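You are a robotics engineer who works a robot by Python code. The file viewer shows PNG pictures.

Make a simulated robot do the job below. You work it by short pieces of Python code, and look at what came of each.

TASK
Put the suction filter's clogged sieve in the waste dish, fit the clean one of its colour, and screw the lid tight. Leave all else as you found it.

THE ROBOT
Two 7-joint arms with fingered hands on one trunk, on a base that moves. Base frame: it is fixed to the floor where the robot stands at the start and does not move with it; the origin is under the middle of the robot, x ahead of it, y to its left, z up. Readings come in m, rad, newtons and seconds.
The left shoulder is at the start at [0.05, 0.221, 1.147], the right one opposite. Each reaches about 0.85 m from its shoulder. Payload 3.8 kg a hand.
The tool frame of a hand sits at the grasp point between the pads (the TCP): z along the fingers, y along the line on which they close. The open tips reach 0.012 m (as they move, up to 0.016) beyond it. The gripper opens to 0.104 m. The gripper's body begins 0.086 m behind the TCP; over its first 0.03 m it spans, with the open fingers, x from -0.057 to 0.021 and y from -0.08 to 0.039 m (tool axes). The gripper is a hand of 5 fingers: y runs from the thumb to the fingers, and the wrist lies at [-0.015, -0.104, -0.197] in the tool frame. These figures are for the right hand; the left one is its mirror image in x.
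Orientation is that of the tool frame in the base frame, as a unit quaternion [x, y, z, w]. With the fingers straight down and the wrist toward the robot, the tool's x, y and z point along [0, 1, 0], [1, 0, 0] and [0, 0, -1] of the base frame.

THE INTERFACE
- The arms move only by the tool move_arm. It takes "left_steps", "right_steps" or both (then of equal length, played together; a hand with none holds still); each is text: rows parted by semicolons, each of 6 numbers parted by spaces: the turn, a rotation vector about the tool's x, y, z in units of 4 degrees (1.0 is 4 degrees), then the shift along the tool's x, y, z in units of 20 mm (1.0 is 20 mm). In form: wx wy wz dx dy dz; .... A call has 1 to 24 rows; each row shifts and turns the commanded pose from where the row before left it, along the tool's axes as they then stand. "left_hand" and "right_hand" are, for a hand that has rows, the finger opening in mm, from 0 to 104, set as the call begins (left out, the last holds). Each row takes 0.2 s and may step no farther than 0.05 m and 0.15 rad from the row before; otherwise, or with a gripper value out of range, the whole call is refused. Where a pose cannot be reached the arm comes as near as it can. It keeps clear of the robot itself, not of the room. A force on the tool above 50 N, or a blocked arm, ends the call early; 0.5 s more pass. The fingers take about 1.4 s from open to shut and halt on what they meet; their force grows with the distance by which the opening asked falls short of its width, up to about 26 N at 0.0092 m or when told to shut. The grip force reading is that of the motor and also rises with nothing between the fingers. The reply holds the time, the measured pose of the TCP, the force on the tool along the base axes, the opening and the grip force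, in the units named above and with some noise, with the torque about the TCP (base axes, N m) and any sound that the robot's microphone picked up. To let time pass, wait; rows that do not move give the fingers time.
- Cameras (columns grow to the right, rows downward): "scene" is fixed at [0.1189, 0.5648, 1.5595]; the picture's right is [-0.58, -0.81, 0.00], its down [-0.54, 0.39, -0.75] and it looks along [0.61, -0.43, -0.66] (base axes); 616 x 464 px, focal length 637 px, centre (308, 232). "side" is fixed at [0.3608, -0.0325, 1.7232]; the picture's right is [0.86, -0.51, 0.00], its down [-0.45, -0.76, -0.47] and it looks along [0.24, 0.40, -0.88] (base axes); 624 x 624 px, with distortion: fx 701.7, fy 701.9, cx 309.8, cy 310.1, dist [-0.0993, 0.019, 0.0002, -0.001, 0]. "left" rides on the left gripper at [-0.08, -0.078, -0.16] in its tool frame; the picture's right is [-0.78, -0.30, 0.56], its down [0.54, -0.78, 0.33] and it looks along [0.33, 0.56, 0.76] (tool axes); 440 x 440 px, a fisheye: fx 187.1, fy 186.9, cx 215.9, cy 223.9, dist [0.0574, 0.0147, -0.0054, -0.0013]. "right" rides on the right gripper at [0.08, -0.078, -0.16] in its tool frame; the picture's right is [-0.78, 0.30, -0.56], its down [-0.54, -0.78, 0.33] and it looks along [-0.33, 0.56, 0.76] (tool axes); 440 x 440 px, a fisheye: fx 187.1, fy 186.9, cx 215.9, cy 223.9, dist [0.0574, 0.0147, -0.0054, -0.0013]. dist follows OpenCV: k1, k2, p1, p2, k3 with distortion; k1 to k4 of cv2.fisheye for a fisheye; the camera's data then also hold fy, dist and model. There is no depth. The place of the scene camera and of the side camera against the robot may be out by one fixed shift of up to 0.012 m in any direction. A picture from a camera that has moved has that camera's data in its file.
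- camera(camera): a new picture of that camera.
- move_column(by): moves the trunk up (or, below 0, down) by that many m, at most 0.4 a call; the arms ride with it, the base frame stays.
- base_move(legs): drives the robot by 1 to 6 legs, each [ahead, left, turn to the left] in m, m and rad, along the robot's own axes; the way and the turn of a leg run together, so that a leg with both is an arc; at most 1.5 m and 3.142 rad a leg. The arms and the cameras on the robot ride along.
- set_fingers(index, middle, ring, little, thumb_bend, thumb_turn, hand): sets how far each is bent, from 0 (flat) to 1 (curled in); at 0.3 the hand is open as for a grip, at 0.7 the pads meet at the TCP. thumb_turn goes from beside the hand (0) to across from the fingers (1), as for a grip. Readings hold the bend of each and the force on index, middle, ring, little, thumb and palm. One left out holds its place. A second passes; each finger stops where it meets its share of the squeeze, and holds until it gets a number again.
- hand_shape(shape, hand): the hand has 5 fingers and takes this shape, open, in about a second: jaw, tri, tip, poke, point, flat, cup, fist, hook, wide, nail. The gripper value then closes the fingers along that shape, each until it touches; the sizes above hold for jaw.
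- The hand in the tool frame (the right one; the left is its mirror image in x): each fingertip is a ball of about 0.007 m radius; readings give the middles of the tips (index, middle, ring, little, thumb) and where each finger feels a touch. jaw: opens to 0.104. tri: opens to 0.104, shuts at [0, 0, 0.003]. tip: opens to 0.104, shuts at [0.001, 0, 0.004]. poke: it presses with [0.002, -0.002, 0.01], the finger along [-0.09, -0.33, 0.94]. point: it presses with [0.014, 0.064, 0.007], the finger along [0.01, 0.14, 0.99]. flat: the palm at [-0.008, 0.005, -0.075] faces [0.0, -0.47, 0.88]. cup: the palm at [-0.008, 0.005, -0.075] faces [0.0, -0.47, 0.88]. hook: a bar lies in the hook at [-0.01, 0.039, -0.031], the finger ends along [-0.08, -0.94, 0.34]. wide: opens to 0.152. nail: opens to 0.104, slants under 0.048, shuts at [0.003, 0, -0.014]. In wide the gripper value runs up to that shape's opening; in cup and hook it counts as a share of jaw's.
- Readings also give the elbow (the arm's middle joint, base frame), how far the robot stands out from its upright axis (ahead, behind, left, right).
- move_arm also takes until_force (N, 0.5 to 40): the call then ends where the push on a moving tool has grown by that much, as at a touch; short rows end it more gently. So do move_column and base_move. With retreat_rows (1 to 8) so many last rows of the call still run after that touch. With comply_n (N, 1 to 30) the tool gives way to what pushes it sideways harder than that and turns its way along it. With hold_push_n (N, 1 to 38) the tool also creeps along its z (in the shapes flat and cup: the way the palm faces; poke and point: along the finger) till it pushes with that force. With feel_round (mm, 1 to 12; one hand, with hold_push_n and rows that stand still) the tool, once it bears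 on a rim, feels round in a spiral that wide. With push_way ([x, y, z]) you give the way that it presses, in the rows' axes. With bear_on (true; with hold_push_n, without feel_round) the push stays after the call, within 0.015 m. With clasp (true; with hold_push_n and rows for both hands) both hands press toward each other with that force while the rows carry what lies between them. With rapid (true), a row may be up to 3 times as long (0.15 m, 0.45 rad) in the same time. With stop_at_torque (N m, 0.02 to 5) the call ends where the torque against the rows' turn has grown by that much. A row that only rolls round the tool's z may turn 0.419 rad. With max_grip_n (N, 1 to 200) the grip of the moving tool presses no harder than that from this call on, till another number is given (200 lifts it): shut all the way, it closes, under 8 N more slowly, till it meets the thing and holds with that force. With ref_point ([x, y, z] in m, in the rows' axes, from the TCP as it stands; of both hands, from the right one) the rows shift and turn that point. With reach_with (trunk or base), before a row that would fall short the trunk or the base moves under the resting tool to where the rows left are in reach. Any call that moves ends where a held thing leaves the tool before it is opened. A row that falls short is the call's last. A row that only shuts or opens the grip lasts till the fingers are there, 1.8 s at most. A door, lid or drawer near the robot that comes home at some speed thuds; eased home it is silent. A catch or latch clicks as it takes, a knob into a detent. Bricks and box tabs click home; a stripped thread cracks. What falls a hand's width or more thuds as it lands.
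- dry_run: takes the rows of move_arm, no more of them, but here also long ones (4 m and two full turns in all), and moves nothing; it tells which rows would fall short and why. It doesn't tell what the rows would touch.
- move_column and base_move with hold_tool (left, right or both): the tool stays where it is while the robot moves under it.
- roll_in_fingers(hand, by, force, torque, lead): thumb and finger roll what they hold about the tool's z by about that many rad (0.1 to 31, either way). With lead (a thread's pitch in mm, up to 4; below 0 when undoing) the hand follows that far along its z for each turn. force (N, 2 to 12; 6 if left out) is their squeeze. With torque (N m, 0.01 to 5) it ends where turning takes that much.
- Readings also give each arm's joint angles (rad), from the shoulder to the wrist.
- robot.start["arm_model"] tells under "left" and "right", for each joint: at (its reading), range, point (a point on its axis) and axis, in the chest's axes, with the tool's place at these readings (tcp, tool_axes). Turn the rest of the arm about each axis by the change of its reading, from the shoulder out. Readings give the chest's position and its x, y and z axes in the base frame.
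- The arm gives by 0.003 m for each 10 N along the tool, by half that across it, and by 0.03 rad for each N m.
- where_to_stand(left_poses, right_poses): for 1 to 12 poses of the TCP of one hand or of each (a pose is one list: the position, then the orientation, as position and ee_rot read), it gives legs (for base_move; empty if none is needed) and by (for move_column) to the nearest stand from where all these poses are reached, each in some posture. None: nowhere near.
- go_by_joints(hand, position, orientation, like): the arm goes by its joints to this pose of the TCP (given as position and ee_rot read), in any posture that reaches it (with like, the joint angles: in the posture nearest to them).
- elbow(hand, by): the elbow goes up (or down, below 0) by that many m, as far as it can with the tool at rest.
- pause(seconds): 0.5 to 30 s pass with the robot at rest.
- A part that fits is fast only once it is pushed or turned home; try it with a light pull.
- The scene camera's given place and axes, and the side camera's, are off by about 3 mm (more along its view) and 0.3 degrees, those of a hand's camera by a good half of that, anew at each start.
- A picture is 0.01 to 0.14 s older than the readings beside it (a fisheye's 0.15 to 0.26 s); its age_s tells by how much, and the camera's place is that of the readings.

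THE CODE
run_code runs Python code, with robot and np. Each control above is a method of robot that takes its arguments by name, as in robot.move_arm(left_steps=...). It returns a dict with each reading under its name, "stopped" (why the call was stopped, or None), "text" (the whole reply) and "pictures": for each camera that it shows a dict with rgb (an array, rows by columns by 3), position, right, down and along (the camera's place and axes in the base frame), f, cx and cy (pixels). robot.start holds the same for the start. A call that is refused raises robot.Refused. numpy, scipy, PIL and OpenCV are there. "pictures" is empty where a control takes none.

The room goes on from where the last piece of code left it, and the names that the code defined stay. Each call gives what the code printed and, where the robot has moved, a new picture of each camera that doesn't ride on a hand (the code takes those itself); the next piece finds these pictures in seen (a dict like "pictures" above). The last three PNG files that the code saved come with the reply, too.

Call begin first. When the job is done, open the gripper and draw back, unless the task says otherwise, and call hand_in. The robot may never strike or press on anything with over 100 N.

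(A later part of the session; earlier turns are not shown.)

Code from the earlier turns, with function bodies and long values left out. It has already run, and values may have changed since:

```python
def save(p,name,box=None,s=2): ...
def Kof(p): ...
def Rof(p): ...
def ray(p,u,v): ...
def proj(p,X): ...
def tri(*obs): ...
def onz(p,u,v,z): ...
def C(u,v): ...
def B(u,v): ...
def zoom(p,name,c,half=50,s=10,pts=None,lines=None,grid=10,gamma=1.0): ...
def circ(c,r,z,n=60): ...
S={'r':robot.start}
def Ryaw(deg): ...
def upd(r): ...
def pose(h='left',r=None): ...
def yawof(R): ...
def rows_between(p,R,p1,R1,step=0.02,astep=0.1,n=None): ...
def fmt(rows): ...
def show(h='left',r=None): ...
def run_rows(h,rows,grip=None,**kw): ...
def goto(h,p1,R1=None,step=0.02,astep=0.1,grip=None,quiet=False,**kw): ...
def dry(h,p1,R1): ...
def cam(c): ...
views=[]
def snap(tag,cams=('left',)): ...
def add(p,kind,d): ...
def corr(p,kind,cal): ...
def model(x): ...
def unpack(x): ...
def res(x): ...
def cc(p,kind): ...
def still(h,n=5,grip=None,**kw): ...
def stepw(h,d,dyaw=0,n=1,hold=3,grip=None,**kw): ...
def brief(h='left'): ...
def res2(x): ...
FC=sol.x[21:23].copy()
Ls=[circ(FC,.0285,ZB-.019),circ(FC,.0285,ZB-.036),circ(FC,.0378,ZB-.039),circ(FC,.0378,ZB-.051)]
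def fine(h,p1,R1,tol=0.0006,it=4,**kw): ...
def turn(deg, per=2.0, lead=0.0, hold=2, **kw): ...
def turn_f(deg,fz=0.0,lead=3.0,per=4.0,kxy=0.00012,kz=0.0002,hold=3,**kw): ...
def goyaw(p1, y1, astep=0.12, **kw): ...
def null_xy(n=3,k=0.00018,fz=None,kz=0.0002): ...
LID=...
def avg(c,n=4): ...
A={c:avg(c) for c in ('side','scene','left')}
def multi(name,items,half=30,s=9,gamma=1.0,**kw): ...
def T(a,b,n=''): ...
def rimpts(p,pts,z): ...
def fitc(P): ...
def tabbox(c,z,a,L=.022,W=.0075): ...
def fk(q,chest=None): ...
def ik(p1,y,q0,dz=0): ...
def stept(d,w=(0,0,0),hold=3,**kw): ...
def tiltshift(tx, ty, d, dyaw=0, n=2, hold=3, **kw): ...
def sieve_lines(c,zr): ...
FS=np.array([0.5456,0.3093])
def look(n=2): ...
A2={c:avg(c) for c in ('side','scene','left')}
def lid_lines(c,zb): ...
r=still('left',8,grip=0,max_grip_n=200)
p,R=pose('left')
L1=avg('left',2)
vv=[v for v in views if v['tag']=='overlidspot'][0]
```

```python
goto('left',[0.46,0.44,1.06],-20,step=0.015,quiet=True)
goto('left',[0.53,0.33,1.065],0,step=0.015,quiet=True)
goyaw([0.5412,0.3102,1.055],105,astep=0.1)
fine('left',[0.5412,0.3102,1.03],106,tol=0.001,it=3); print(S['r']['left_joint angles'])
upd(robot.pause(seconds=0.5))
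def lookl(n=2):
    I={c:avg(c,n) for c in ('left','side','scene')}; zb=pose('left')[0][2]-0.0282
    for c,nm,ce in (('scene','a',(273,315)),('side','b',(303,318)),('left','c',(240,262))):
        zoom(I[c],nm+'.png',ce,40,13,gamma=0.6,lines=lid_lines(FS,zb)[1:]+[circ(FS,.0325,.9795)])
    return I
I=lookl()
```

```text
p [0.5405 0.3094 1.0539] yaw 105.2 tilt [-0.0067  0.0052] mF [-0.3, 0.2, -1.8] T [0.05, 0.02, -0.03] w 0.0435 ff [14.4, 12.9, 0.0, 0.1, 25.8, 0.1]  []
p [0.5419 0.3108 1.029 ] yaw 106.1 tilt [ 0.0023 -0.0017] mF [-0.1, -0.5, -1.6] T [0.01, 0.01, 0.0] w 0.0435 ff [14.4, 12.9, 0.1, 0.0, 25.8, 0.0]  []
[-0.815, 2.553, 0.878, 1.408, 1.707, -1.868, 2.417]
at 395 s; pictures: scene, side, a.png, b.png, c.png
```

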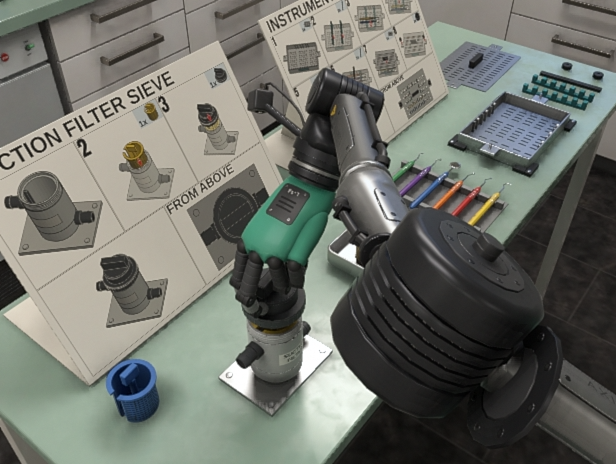

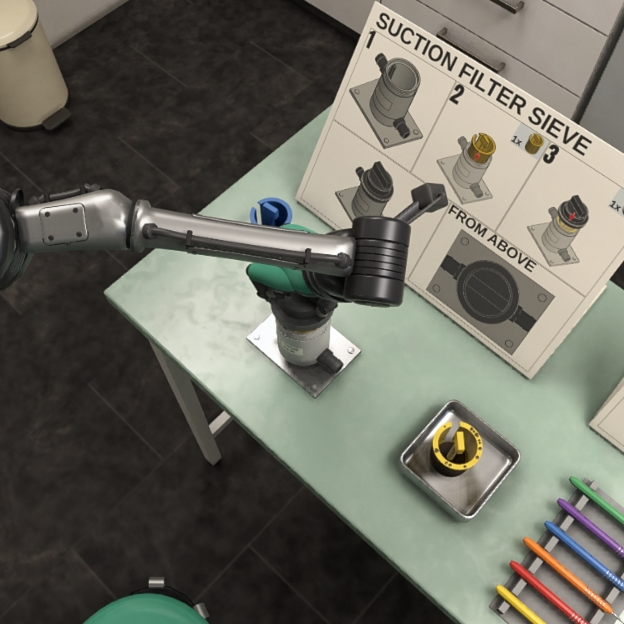

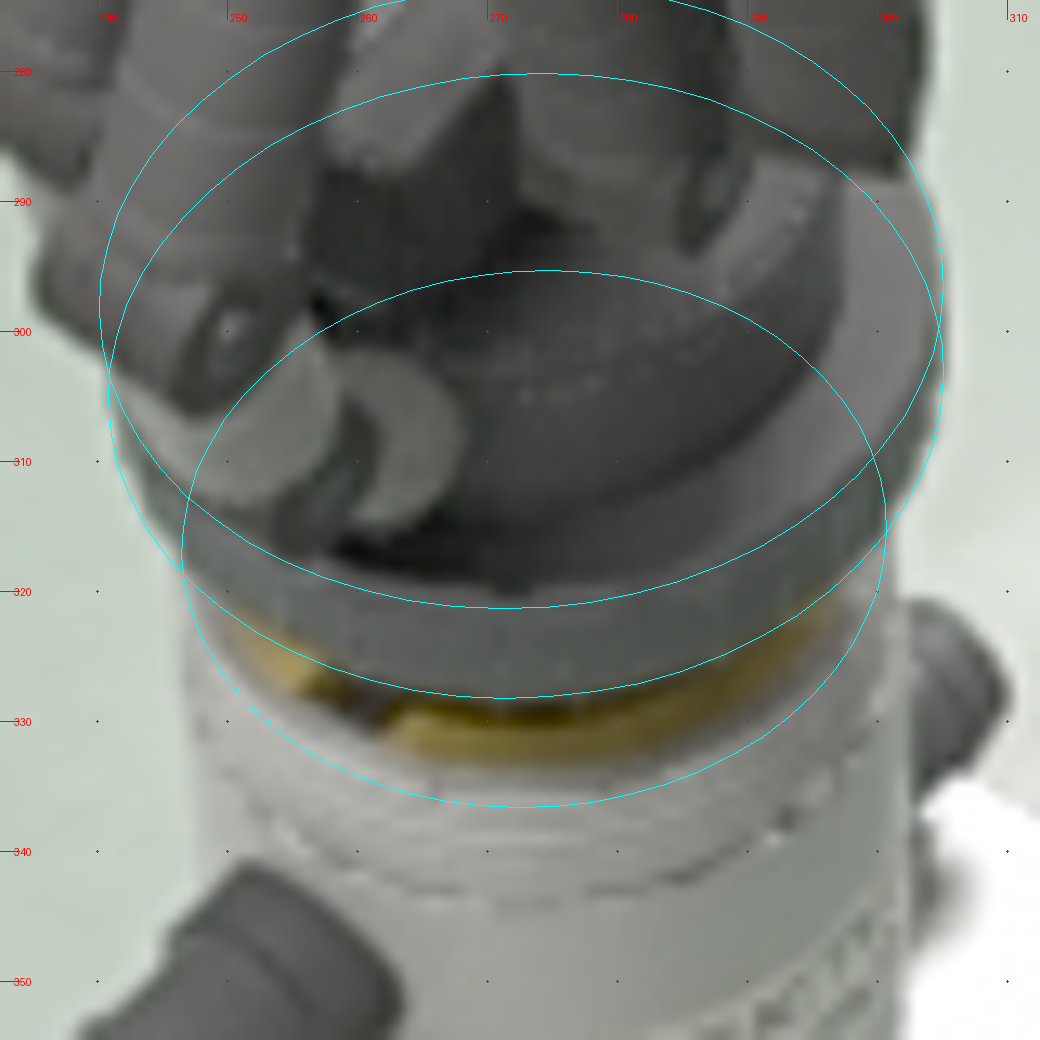

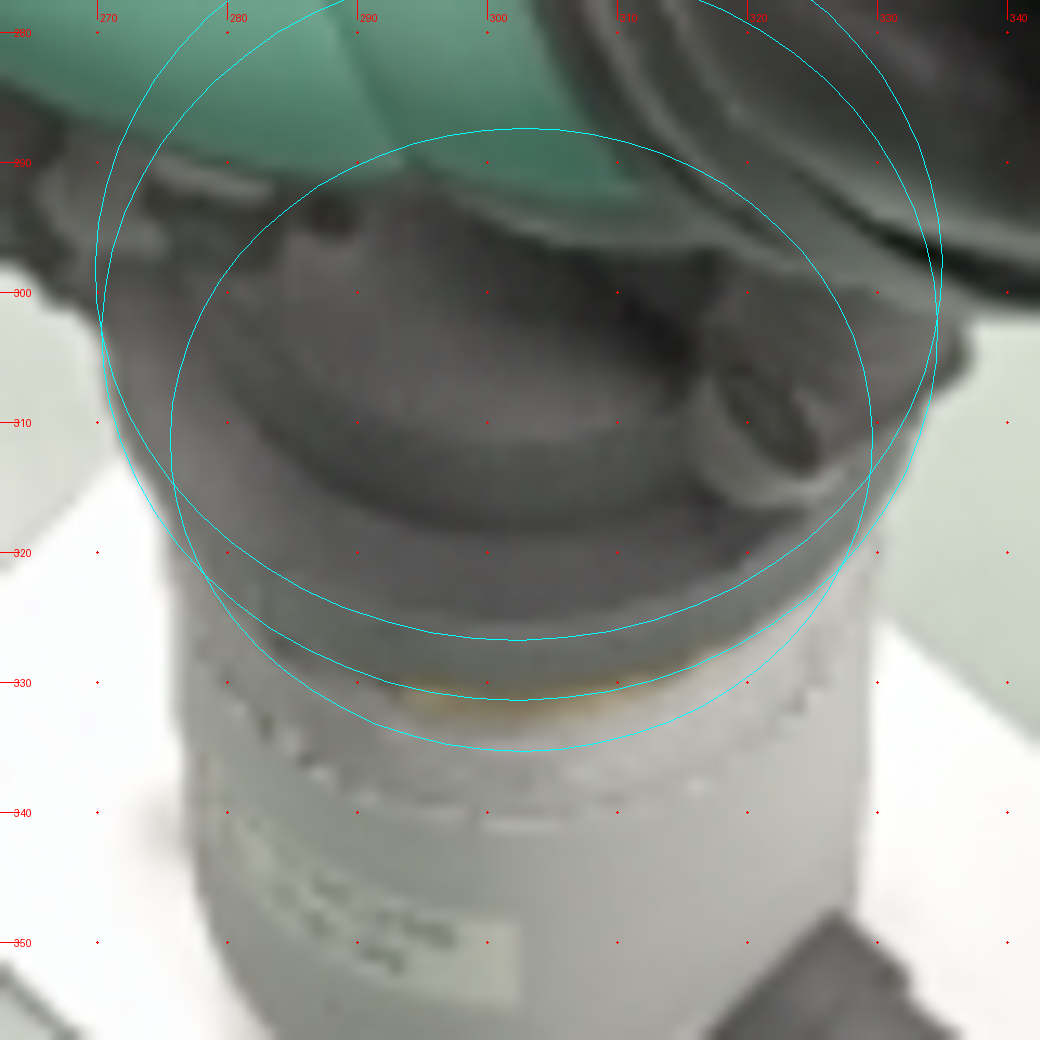

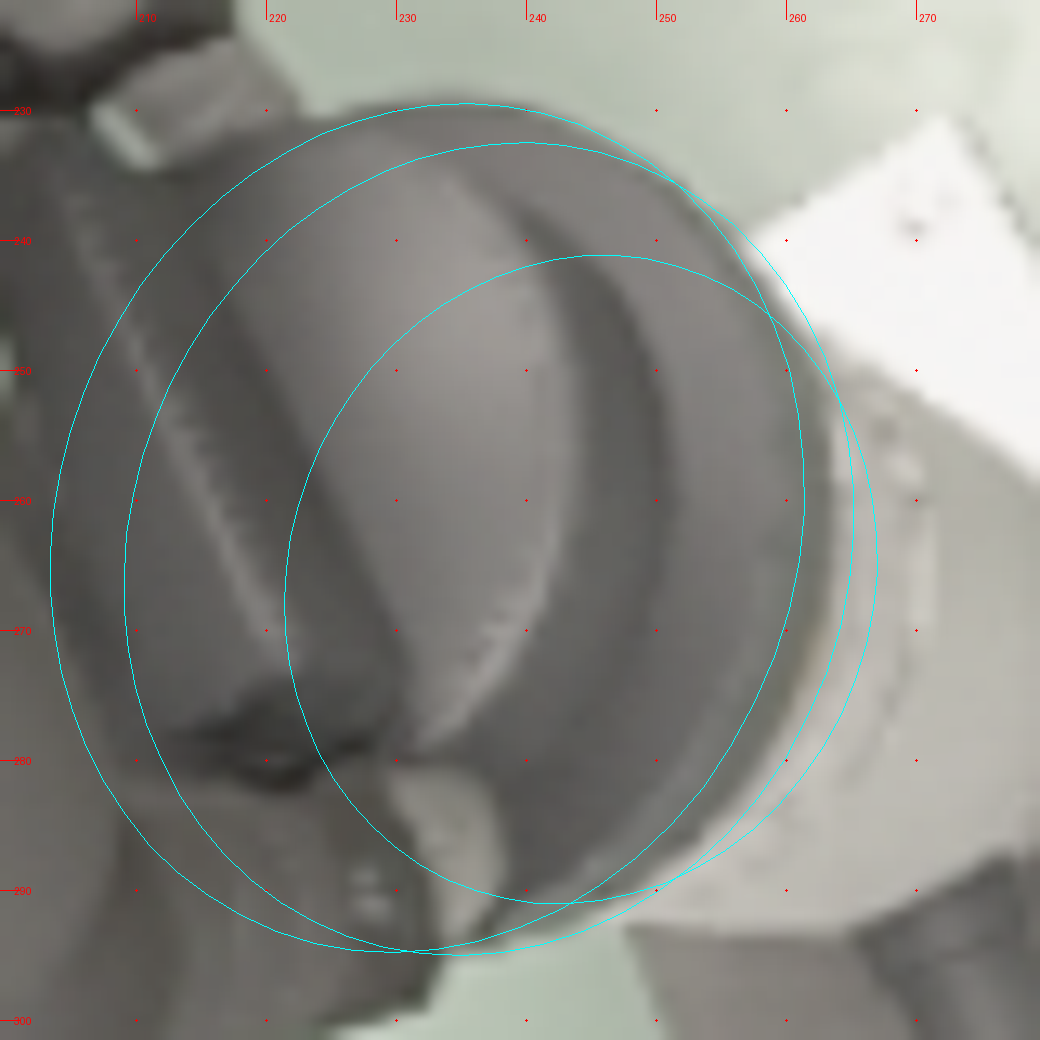

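```python
stepw('left',[0,0,-0.012],n=4,hold=3,until_force=4); brief()
for i in range(16):
    F=np.array(S['r'].get('left_mean force',[0,0,0])); k=0.00015
    r=stepw('left',[F[0]*k,F[1]*k,-0.001],hold=3); brief()
    if r['left_mean force'][2]>2.0 or np.linalg.norm(r['left_mean force'])>4: break
I=lookl()
```

```text
p [0.5417 0.3107 1.0175] yaw 106.1 tilt [0.002  0.0003] mF [0.24, 0.06, -0.62] T [-0.02, -0.02, 0.0] w 0.0435 ff [14.3, 12.9, 0.1, 0.0, 25.9, 0.1]  []
p [0.5416 0.3108 1.0148] yaw 106.1 tilt [0.002  0.0003] mF [0.32, -0.32, -0.87] T [-0.02, 0.0, -0.02] w 0.0435 ff [14.4, 12.9, 0.0, 0.0, 25.8, 0.0]  []
p [0.5415 0.3089 1.016 ] yaw 106.1 tilt [0.002  0.0003] mF [0.06, 0.06, -0.7] T [0.0, 0.01, -0.01] w 0.0435 ff [14.5, 12.9, 0.0, 0.1, 25.9, 0.0]  []
p [0.5426 0.3093 1.0146] yaw 106.1 tilt [0.002  0.0003] mF [-0.21, -0.39, -0.64] T [-0.03, 0.05, 0.02] w 0.0432 ff [14.1, 13.1, 0.0, 0.1, 25.7, 0.1]  []
p [0.5411 0.3091 1.0119] yaw 106.1 tilt [0.002  0.0003] mF [-0.32, 0.3, -0.83] T [-0.01, -0.01, 0.01] w 0.043 ff [14.1, 13.3, 0.0, 0.0, 25.9, 0.1]  []
p [0.5427 0.312  1.0124] yaw 106.1 tilt [0.002  0.0003] mF [0.24, 0.33, -0.7] T [-0.01, 0.02, 0.03] w 0.043 ff [14.1, 13.3, 0.1, 0.0, 25.8, 0.1]  []
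p [0.543  0.3094 1.0118] yaw 106.1 tilt [0.002  0.0003] mF [-0.17, 0.12, -0.39] T [0.0, 0.01, 0.03] w 0.043 ff [14.2, 13.4, 0.1, 0.0, 25.9, 0.0]  []
p [0.5422 0.3095 1.0111] yaw 106.1 tilt [0.002  0.0003] mF [0.32, 0.29, -0.6] T [-0.01, 0.01, -0.02] w 0.043 ff [14.2, 13.4, 0.1, 0.1, 25.9, 0.1]  []
p [0.5427 0.3089 1.0094] yaw 106.1 tilt [0.002  0.0003] mF [-0.29, 0.24, -0.77] T [-0.03, 0.0, -0.03] w 0.043 ff [14.2, 13.5, 0.0, 0.1, 25.8, 0.0]  []
p [0.5423 0.3096 1.0091] yaw 106.1 tilt [-0.0006  0.004 ] mF [-1.09, -0.33, -1.4] T [0.11, 0.06, 0.01] w 0.043 ff [14.0, 13.8, 0.0, 0.0, 26.3, 0.0]  []
p [0.5423 0.3096 1.009 ] yaw 106.1 tilt [0.0014 0.0042] mF [-0.93, 0.1, -0.03] T [0.14, 0.06, 0.02] w 0.043 ff [14.1, 13.7, 0.1, 0.1, 26.2, 0.1]  []
p [0.5422 0.3096 1.0088] yaw 106.1 tilt [0.0014 0.0042] mF [-0.44, 0.52, 2.66] T [0.13, 0.02, 0.02] w 0.043 ff [14.0, 13.8, 0.0, 0.0, 26.1, 0.0]  []
at 407 s; pictures: scene, side, a.png, b.png, c.png
```

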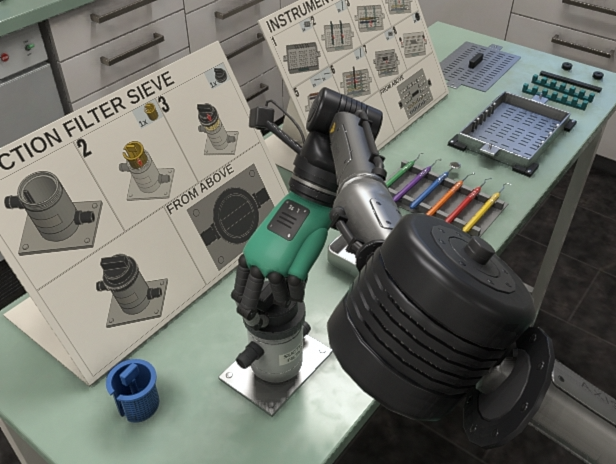

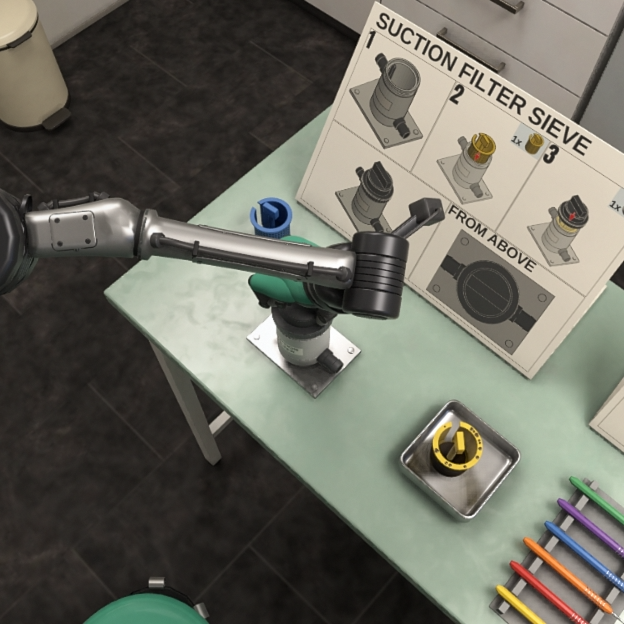

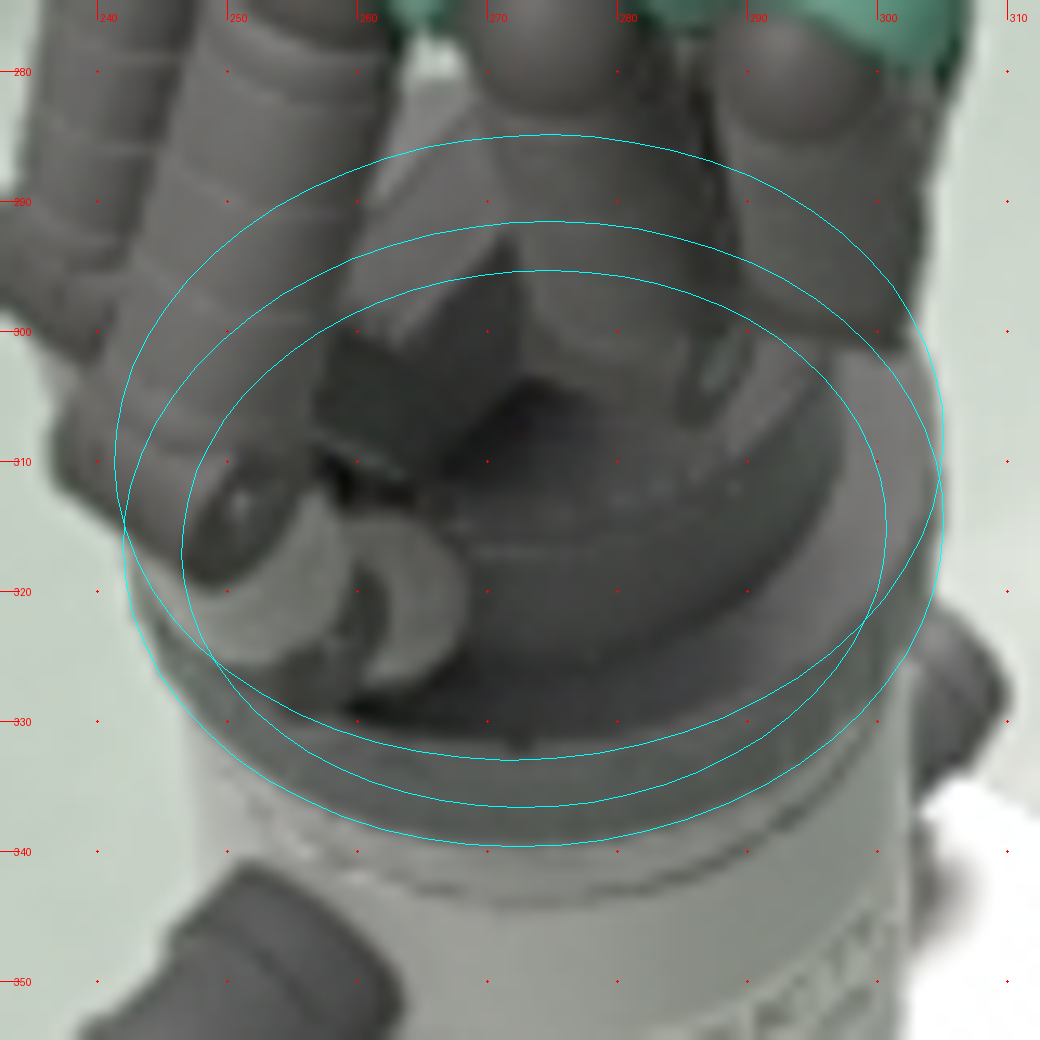

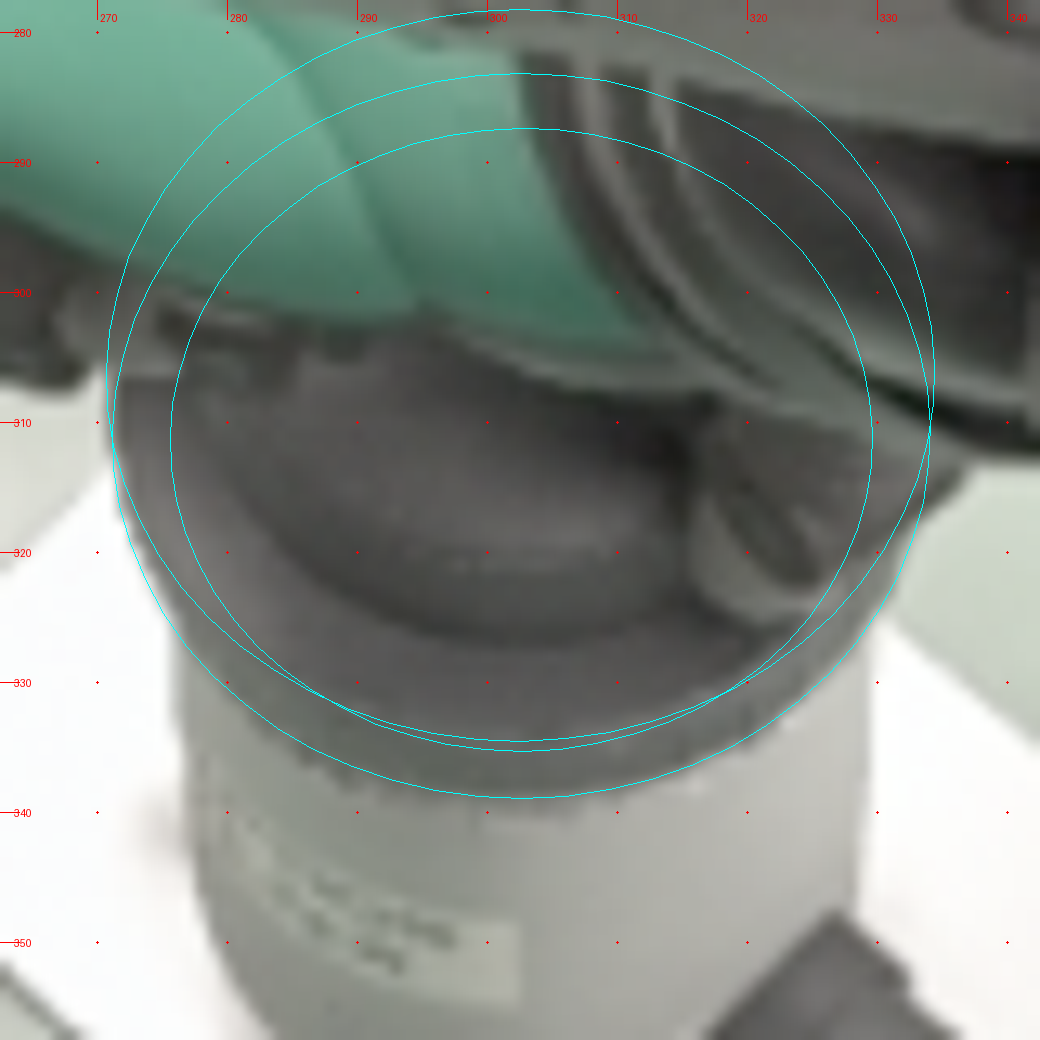

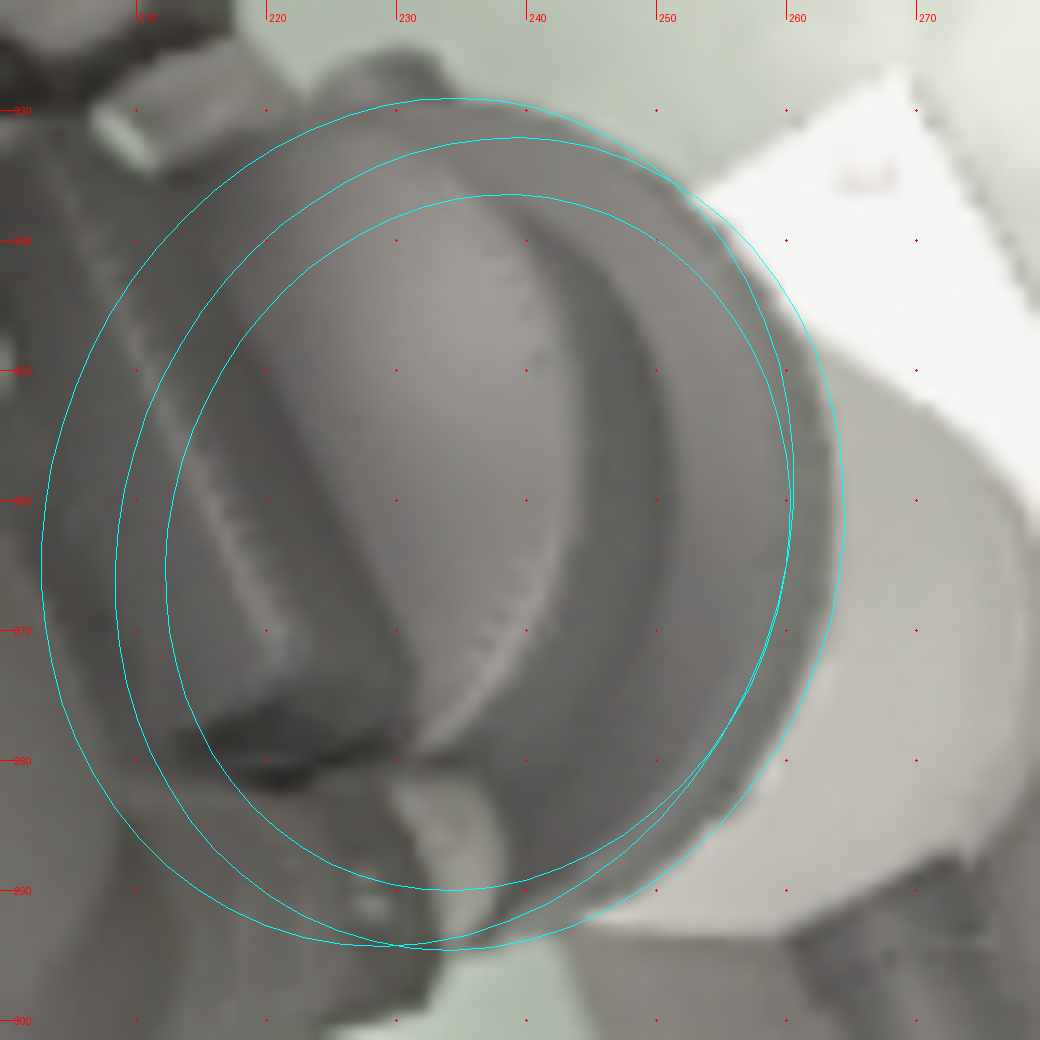

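```python
TOT=0
y0=yawof(pose('left')[1])
for i in range(9):
    r=turn_f(-20,fz=3.0,stop_at_torque=0.35,kxy=0.00016)
    if r['stopped'] or np.linalg.norm(r.get('left_mean force',[0]))>15: break
TOT+=y0-yawof(pose('left')[1]); print(TOT)
v=snap('s1',('left','side','scene'))
zoom(cc(v['side'],'side'),'b.png',(303,318),40,13,gamma=0.6,lines=Ls[2:])
```

```text
p [0.5421 0.3101 1.0086] yaw 86.0 tilt [0.0041 0.0019] mF [1.14, 3.0, 3.38] T [0.1, 0.0, 0.05] w 0.0432 ff [15.0, 13.7, 0.0, 0.0, 24.6, 0.1]  []
p [0.5432 0.3119 1.0068] yaw 65.9 tilt [0.0067 0.0027] mF [1.4, 2.8, 3.08] T [0.15, -0.1, 0.03] w 0.0425 ff [13.6, 14.4, 0.0, 0.0, 24.5, 0.0]  []
p [0.543  0.311  1.0078] yaw 45.8 tilt [0.0104 0.0044] mF [1.35, 2.67, 2.32] T [0.01, -0.05, 0.06] w 0.0426 ff [13.7, 13.8, 0.0, 0.0, 24.8, 0.1]  []
p [0.544  0.3116 1.0068] yaw 25.9 tilt [0.0083 0.0019] mF [3.1, 1.26, 2.17] T [0.01, -0.06, 0.06] w 0.0428 ff [14.6, 13.9, 0.1, 0.0, 24.1, 0.1]  []
p [0.545  0.3104 1.0061] yaw 6.0 tilt [0.0083 0.0033] mF [3.25, 1.68, 2.68] T [-0.02, -0.12, 0.07] w 0.0428 ff [15.1, 15.7, 0.0, 0.0, 25.2, 0.0]  []
p [0.5455 0.3107 1.006 ] yaw -14.1 tilt [ 0.014  -0.0017] mF [4.49, -1.47, 1.93] T [-0.01, 0.0, 0.05] w 0.0428 ff [15.9, 14.8, 0.1, 0.0, 24.0, 0.1]  []
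p [0.5459 0.3103 1.0055] yaw -34.2 tilt [ 0.0117 -0.0051] mF [5.83, -1.58, 1.4] T [-0.06, 0.0, -0.01] w 0.0428 ff [16.0, 15.5, 0.0, 0.1, 24.0, 0.0]  []
p [0.5469 0.31   1.007 ] yaw -54.1 tilt [ 0.0101 -0.0051] mF [3.21, -1.33, 2.01] T [-0.05, 0.0, 0.02] w 0.0427 ff [15.5, 14.1, 0.0, 0.1, 23.9, 0.0]  []
p [0.5463 0.3087 1.0066] yaw -74.1 tilt [ 0.0031 -0.0077] mF [1.95, -3.13, 3.24] T [-0.18, 0.0, 0.08] w 0.0426 ff [15.1, 14.6, 0.0, 0.0, 24.4, 0.0]  []
180.22749664108878
at 422 s; pictures: scene, side, b.png
```

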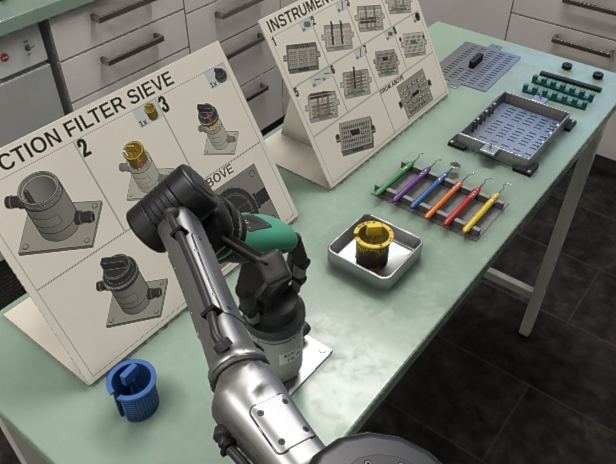

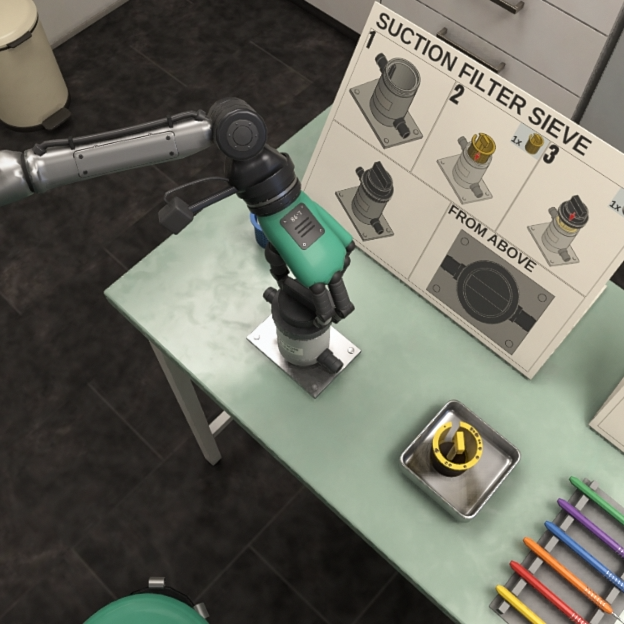

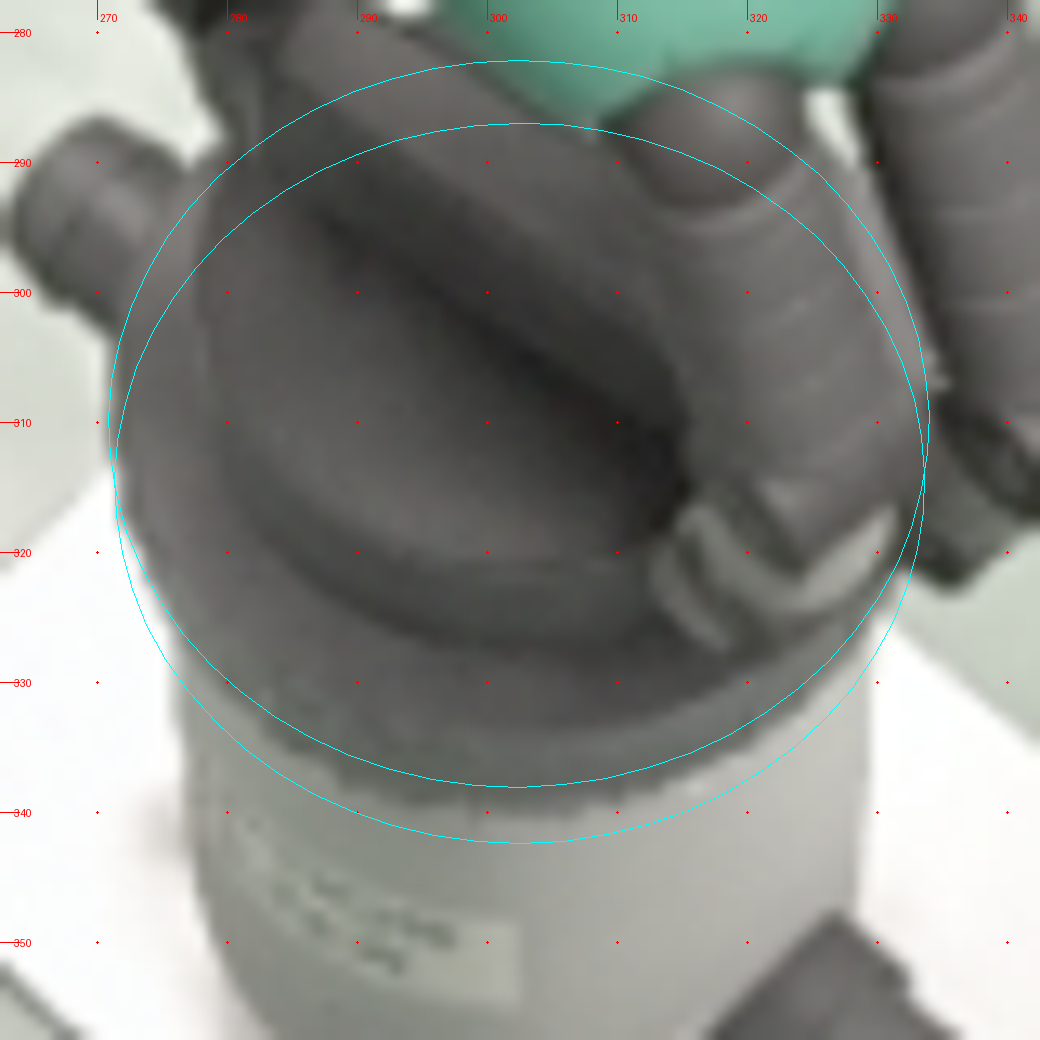

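```python
zA=pose('left')[0][2]
for i in range(5):
    r=stepw('left',[0,0,0.001],hold=3); brief()
    if r['left_mean force'][2]<-3: break
ok=r['left_mean force'][2]<-3
stepw('left',[0,0,-0.0012],hold=3); brief()
def regrip(z,yaw=106):
    still('left',5,grip=84)
    p,R=pose('left'); goto('left',[0.5445,0.3098,z+0.007],R,quiet=True)
    goyaw([0.5435,0.3098,z+0.007],yaw,astep=0.12)
    fine('left',[0.5428,0.3098,z],yaw,tol=0.001,it=3)
    r=still('left',8,grip=0); brief(); print(r['left_fingertips'],r.get('left_touch'))
if ok:
    regrip(1.0065)
    v=snap('rg1',('scene',))
    zoom(cc(v['scene'],'scene'),'b.png',(272,330),55,10,gamma=0.6,lines=Ls[2:])
```

```text
p [0.5463 0.3087 1.0066] yaw -74.1 tilt [ 0.0031 -0.0077] mF [2.19, -3.34, 2.12] T [-0.13, 0.0, 0.03] w 0.0426 ff [15.2, 14.6, 0.1, 0.0, 24.3, 0.0]  []
p [0.5463 0.3087 1.0067] yaw -74.1 tilt [ 0.0011 -0.0079] mF [1.91, -3.65, 0.41] T [-0.16, -0.04, 0.04] w 0.0426 ff [15.3, 14.7, 0.1, 0.0, 24.2, 0.0]  []
p [0.5463 0.3088 1.0068] yaw -74.1 tilt [ 0.0011 -0.0079] mF [1.8, -3.58, -1.17] T [-0.14, -0.01, 0.07] w 0.0426 ff [15.3, 14.7, 0.1, 0.0, 24.0, 0.0]  []
p [0.5464 0.3088 1.0069] yaw -74.1 tilt [-0.0012 -0.0062] mF [1.99, -4.48, -3.32] T [-0.18, -0.02, 0.07] w 0.0426 ff [15.7, 14.9, 0.0, 0.1, 23.9, 0.0]  []
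p [0.5464 0.3088 1.0069] yaw -74.1 tilt [-0.0009 -0.0082] mF [2.22, -3.82, -1.81] T [-0.17, -0.04, 0.0] w 0.0418 ff [15.3, 12.4, 0.0, 0.0, 23.6, 0.0]  []
p [0.5443 0.3089 1.013 ] yaw 106.2 tilt [ 0.0023 -0.0017] mF [0.6, 0.7, -0.4] T [-0.05, 0.01, 0.02] w 0.0843 ff [0.1, 0.0, 0.1, 0.0, 0.0, 0.0]  []
p [0.5428 0.3097 1.006 ] yaw 106.1 tilt [0.004  0.0006] mF [0.7, -0.3, 0.6] T [-0.01, -0.03, 0.0] w 0.0843 ff [0.1, 0.0, 0.1, 0.0, 0.0, 0.1]  []
p [0.5428 0.3099 1.0058] yaw 106.1 tilt [0.004  0.0006] mF [-0.15, 0.18, -0.05] T [0.01, 0.03, 0.0] w 0.0443 ff [12.8, 11.2, 0.1, 0.0, 24.3, 0.0]  []
[[-0.0096, 0.03, 0.0037], [0.0098, 0.0297, 0.004], [0.0236, -0.007, -0.0617], [0.0348, -0.0084, -0.067], [0.001, -0.0344, 0.0032]] [[-0.0073, 0.0249, 0.0036], [0.0075, 0.0256, 0.0039], None, None, [-0.0002, -0.0284, 0.0033]]
at 440 s; pictures: scene, side, b.png
```

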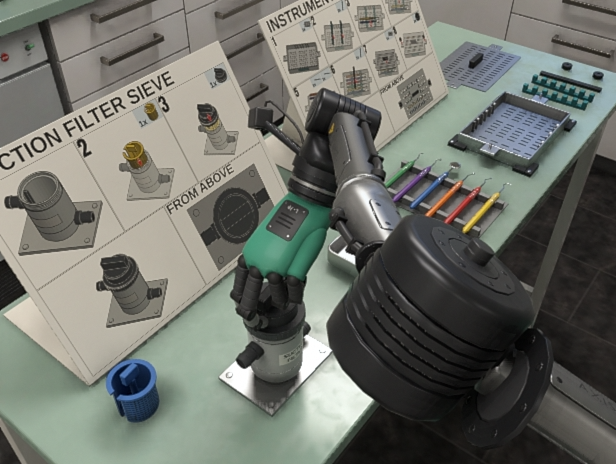

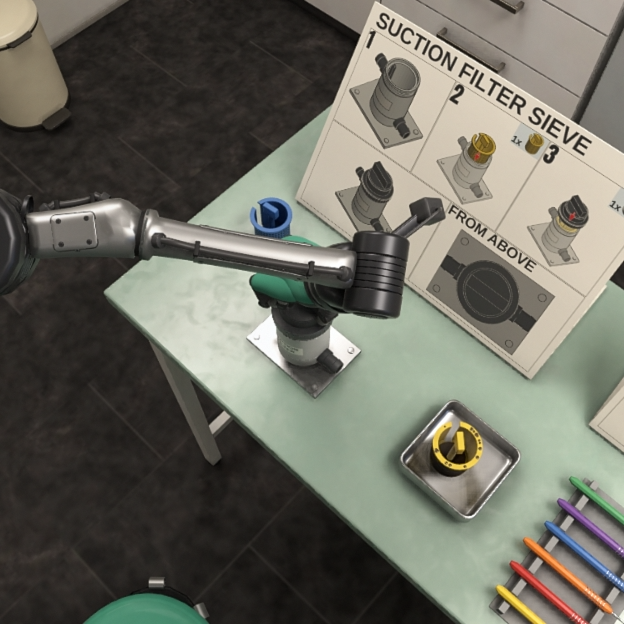

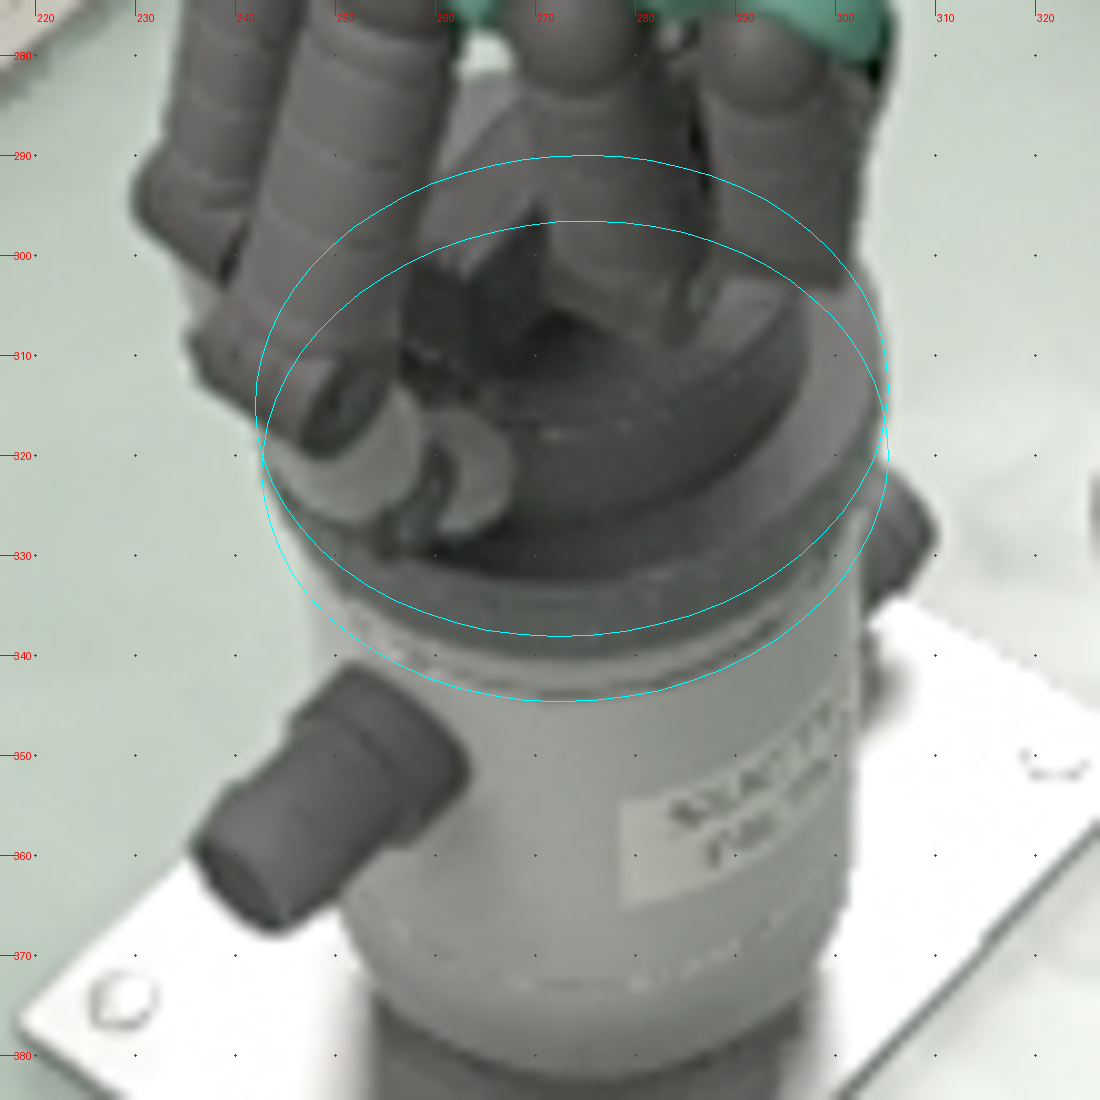

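```python
def half(n=9):
    global TOT
    y0=yawof(pose('left')[1]); bad=False
    for i in range(n):
        r=turn_f(-20,fz=2.0,stop_at_torque=0.25,kxy=0.00018)
        if r['stopped'] or np.linalg.norm(r.get('left_mean force',[0]))>15 or r['left_wrist_torque'][2]>0.22: bad=True;break
    TOT+=y0-yawof(pose('left')[1]); print('total',TOT); return not bad
if half():
    regrip(1.005)
    if half():
        regrip(1.0035)
v=snap('rg2',('scene',))
zoom(cc(v['scene'],'scene'),'b.png',(272,330),55,10,gamma=0.6,lines=Ls[2:])
```

```text
p [0.5426 0.3097 1.0055] yaw 85.9 tilt [0.0041 0.0019] mF [-0.27, -0.36, 0.45] T [0.01, 0.02, 0.07] w 0.0433 ff [13.5, 11.5, 0.0, 0.1, 25.7, 0.0]  []
p [0.5443 0.3097 1.0064] yaw 65.9 tilt [0.0013 0.0059] mF [1.24, 1.81, 0.98] T [0.01, 0.02, 0.04] w 0.043 ff [14.2, 13.6, 0.0, 0.0, 24.6, 0.1]  []
p [0.5435 0.3108 1.0059] yaw 46.2 tilt [0.0022 0.0056] mF [0.9, -0.13, 2.84] T [0.01, 0.02, 0.06] w 0.043 ff [13.8, 12.0, 0.1, 0.0, 25.0, 0.0]  []
p [0.5437 0.3109 1.0058] yaw 25.8 tilt [0.0036 0.0095] mF [3.21, 0.74, 0.74] T [0.02, 0.0, 0.06] w 0.0431 ff [14.6, 13.0, 0.0, 0.1, 23.6, 0.0]  []
p [0.5432 0.3104 1.0053] yaw 6.2 tilt [0.0068 0.0046] mF [1.96, -0.46, 2.35] T [-0.03, 0.0, 0.05] w 0.043 ff [14.1, 12.5, 0.0, 0.0, 24.2, 0.0]  []
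p [0.5437 0.3101 1.0052] yaw -13.6 tilt [0.0063 0.0049] mF [0.4, 0.34, 1.32] T [-0.03, -0.04, -0.02] w 0.043 ff [13.7, 12.2, 0.0, 0.0, 25.1, 0.0]  []
p [0.5449 0.31   1.0047] yaw -34.2 tilt [ 0.0072 -0.0007] mF [1.23, -0.83, 2.47] T [-0.06, -0.05, 0.04] w 0.043 ff [14.9, 13.7, 0.0, 0.1, 25.5, 0.0]  []
p [0.5448 0.3094 1.0057] yaw -54.3 tilt [ 0.0075 -0.0039] mF [0.82, -1.3, 0.86] T [-0.05, -0.04, 0.06] w 0.0427 ff [14.1, 13.8, 0.1, 0.0, 24.8, 0.1]  []
p [0.5445 0.3091 1.0054] yaw -73.9 tilt [ 0.0011 -0.0079] mF [0.42, -2.19, 2.43] T [-0.11, 0.0, 0.03] w 0.0427 ff [14.5, 14.3, 0.0, 0.0, 24.6, 0.1]  []
total 360.227178798947
p [0.5435 0.3086 1.0114] yaw 106.0 tilt [-0.0028  0.0057] mF [0.9, 0.2, -0.3] T [-0.01, 0.03, 0.0] w 0.0836 ff [0.0, 0.0, 0.0, 0.0, 0.0, 0.0]  []
p [0.542  0.3094 1.005 ] yaw 105.9 tilt [ 0.0042 -0.0014] mF [0.4, 1.4, -0.2] T [0.0, 0.04, -0.04] w 0.0836 ff [0.0, 0.0, 0.1, 0.0, 0.0, 0.0]  []
p [0.5419 0.3092 1.005 ] yaw 105.9 tilt [ 0.0042 -0.0014] mF [-0.24, 0.19, -0.02] T [-0.04, 0.0, 0.03] w 0.0443 ff [12.7, 12.7, 0.0, 0.0, 24.6, 0.1]  []
[[-0.0097, 0.0303, 0.0039], [0.0097, 0.0299, 0.0046], [0.0246, -0.0041, -0.0667], [0.0369, -0.0046, -0.0716], [-0.0006, -0.0338, 0.0029]] [[-0.0087, 0.0261, 0.0045], [0.0077, 0.0264, 0.005], None, None, [-0.0012, -0.0292, 0.0016]]
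p [0.5421 0.3096 1.0049] yaw 85.8 tilt [-0.0001 -0.004 ] mF [-0.2, 2.51, 0.09] T [-0.01, 0.01, 0.02] w 0.0443 ff [13.5, 13.6, 0.0, 0.0, 23.9, 0.1]  []
p [0.5429 0.3109 1.0038] yaw 66.1 tilt [-0.0039  0.0008] mF [0.08, 2.77, 0.91] T [-0.01, 0.0, 0.02] w 0.0441 ff [13.6, 13.9, 0.0, 0.0, 24.3, 0.0]  []
p [0.5442 0.3104 1.0038] yaw 45.8 tilt [0.0015 0.0037] mF [0.66, 0.89, 2.82] T [0.01, 0.06, 0.04] w 0.0438 ff [12.9, 12.1, 0.1, 0.1, 24.8, 0.0]  []
p [0.5444 0.3105 1.0037] yaw 25.6 tilt [0.0011 0.0017] mF [3.07, 0.55, 1.07] T [0.08, -0.14, 0.07] w 0.0429 ff [14.3, 14.0, 0.0, 0.0, 25.0, 0.0]  []
p [0.5442 0.3109 1.0034] yaw 6.2 tilt [0.0042 0.0016] mF [2.41, -0.71, 0.74] T [0.01, -0.06, 0.04] w 0.0429 ff [14.1, 13.9, 0.0, 0.1, 25.3, 0.0]  []
p [0.5457 0.3098 1.0033] yaw -14.2 tilt [0.0088 0.0018] mF [0.33, 0.19, 2.74] T [0.01, -0.07, 0.04] w 0.0428 ff [13.1, 13.1, 0.1, 0.0, 25.2, 0.0]  []
p [0.5459 0.3094 1.0033] yaw -33.9 tilt [0.0062 0.0011] mF [5.61, -1.29, 0.85] T [-0.05, -0.04, 0.03] w 0.0429 ff [14.6, 14.6, 0.0, 0.0, 23.6, 0.0]  []
p [0.5452 0.3084 1.0036] yaw -54.0 tilt [ 0.0038 -0.0051] mF [1.05, -0.01, 2.79] T [-0.03, -0.04, 0.05] w 0.0429 ff [13.5, 13.7, 0.0, 0.0, 25.9, 0.0]  []
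p [0.5455 0.3079 1.0035] yaw -74.0 tilt [-0.0003  0.002 ] mF [0.6, -1.06, 0.99] T [-0.19, -0.02, 0.02] w 0.0426 ff [13.9, 13.7, 0.0, 0.0, 24.7, 0.1]  []
total 540.1133682110167
p [0.5435 0.3077 1.0112] yaw 106.0 tilt [-0.0042  0.0014] mF [-0.1, 0.4, -0.8] T [0.0, 0.0, 0.01] w 0.0844 ff [0.0, 0.0, 0.0, 0.0, 0.0, 0.0]  []
p [0.5438 0.3109 1.0048] yaw 106.0 tilt [-0.0045  0.0034] mF [0.2, -0.9, -0.7] T [-0.02, -0.02, -0.01] w 0.0844 ff [0.0, 0.1, 0.0, 0.0, 0.0, 0.1]  []
p [0.544  0.3104 1.0045] yaw 105.9 tilt [-0.0042  0.0014] mF [0.19, -0.67, 0.0] T [-0.06, 0.0, -0.03] w 0.0441 ff [12.9, 11.2, 0.1, 0.1, 26.5, 0.0]  []
[[-0.0084, 0.03, 0.0044], [0.0104, 0.0303, 0.0038], [0.0246, -0.005, -0.065], [0.0373, -0.0051, -0.0703], [0.0014, -0.035, 0.0023]] [[-0.0084, 0.0261, 0.0035], [0.008, 0.0268, 0.003], None, None, [-0.0001, -0.0287, 0.003]]
at 500 s; pictures: scene, side, b.png
```

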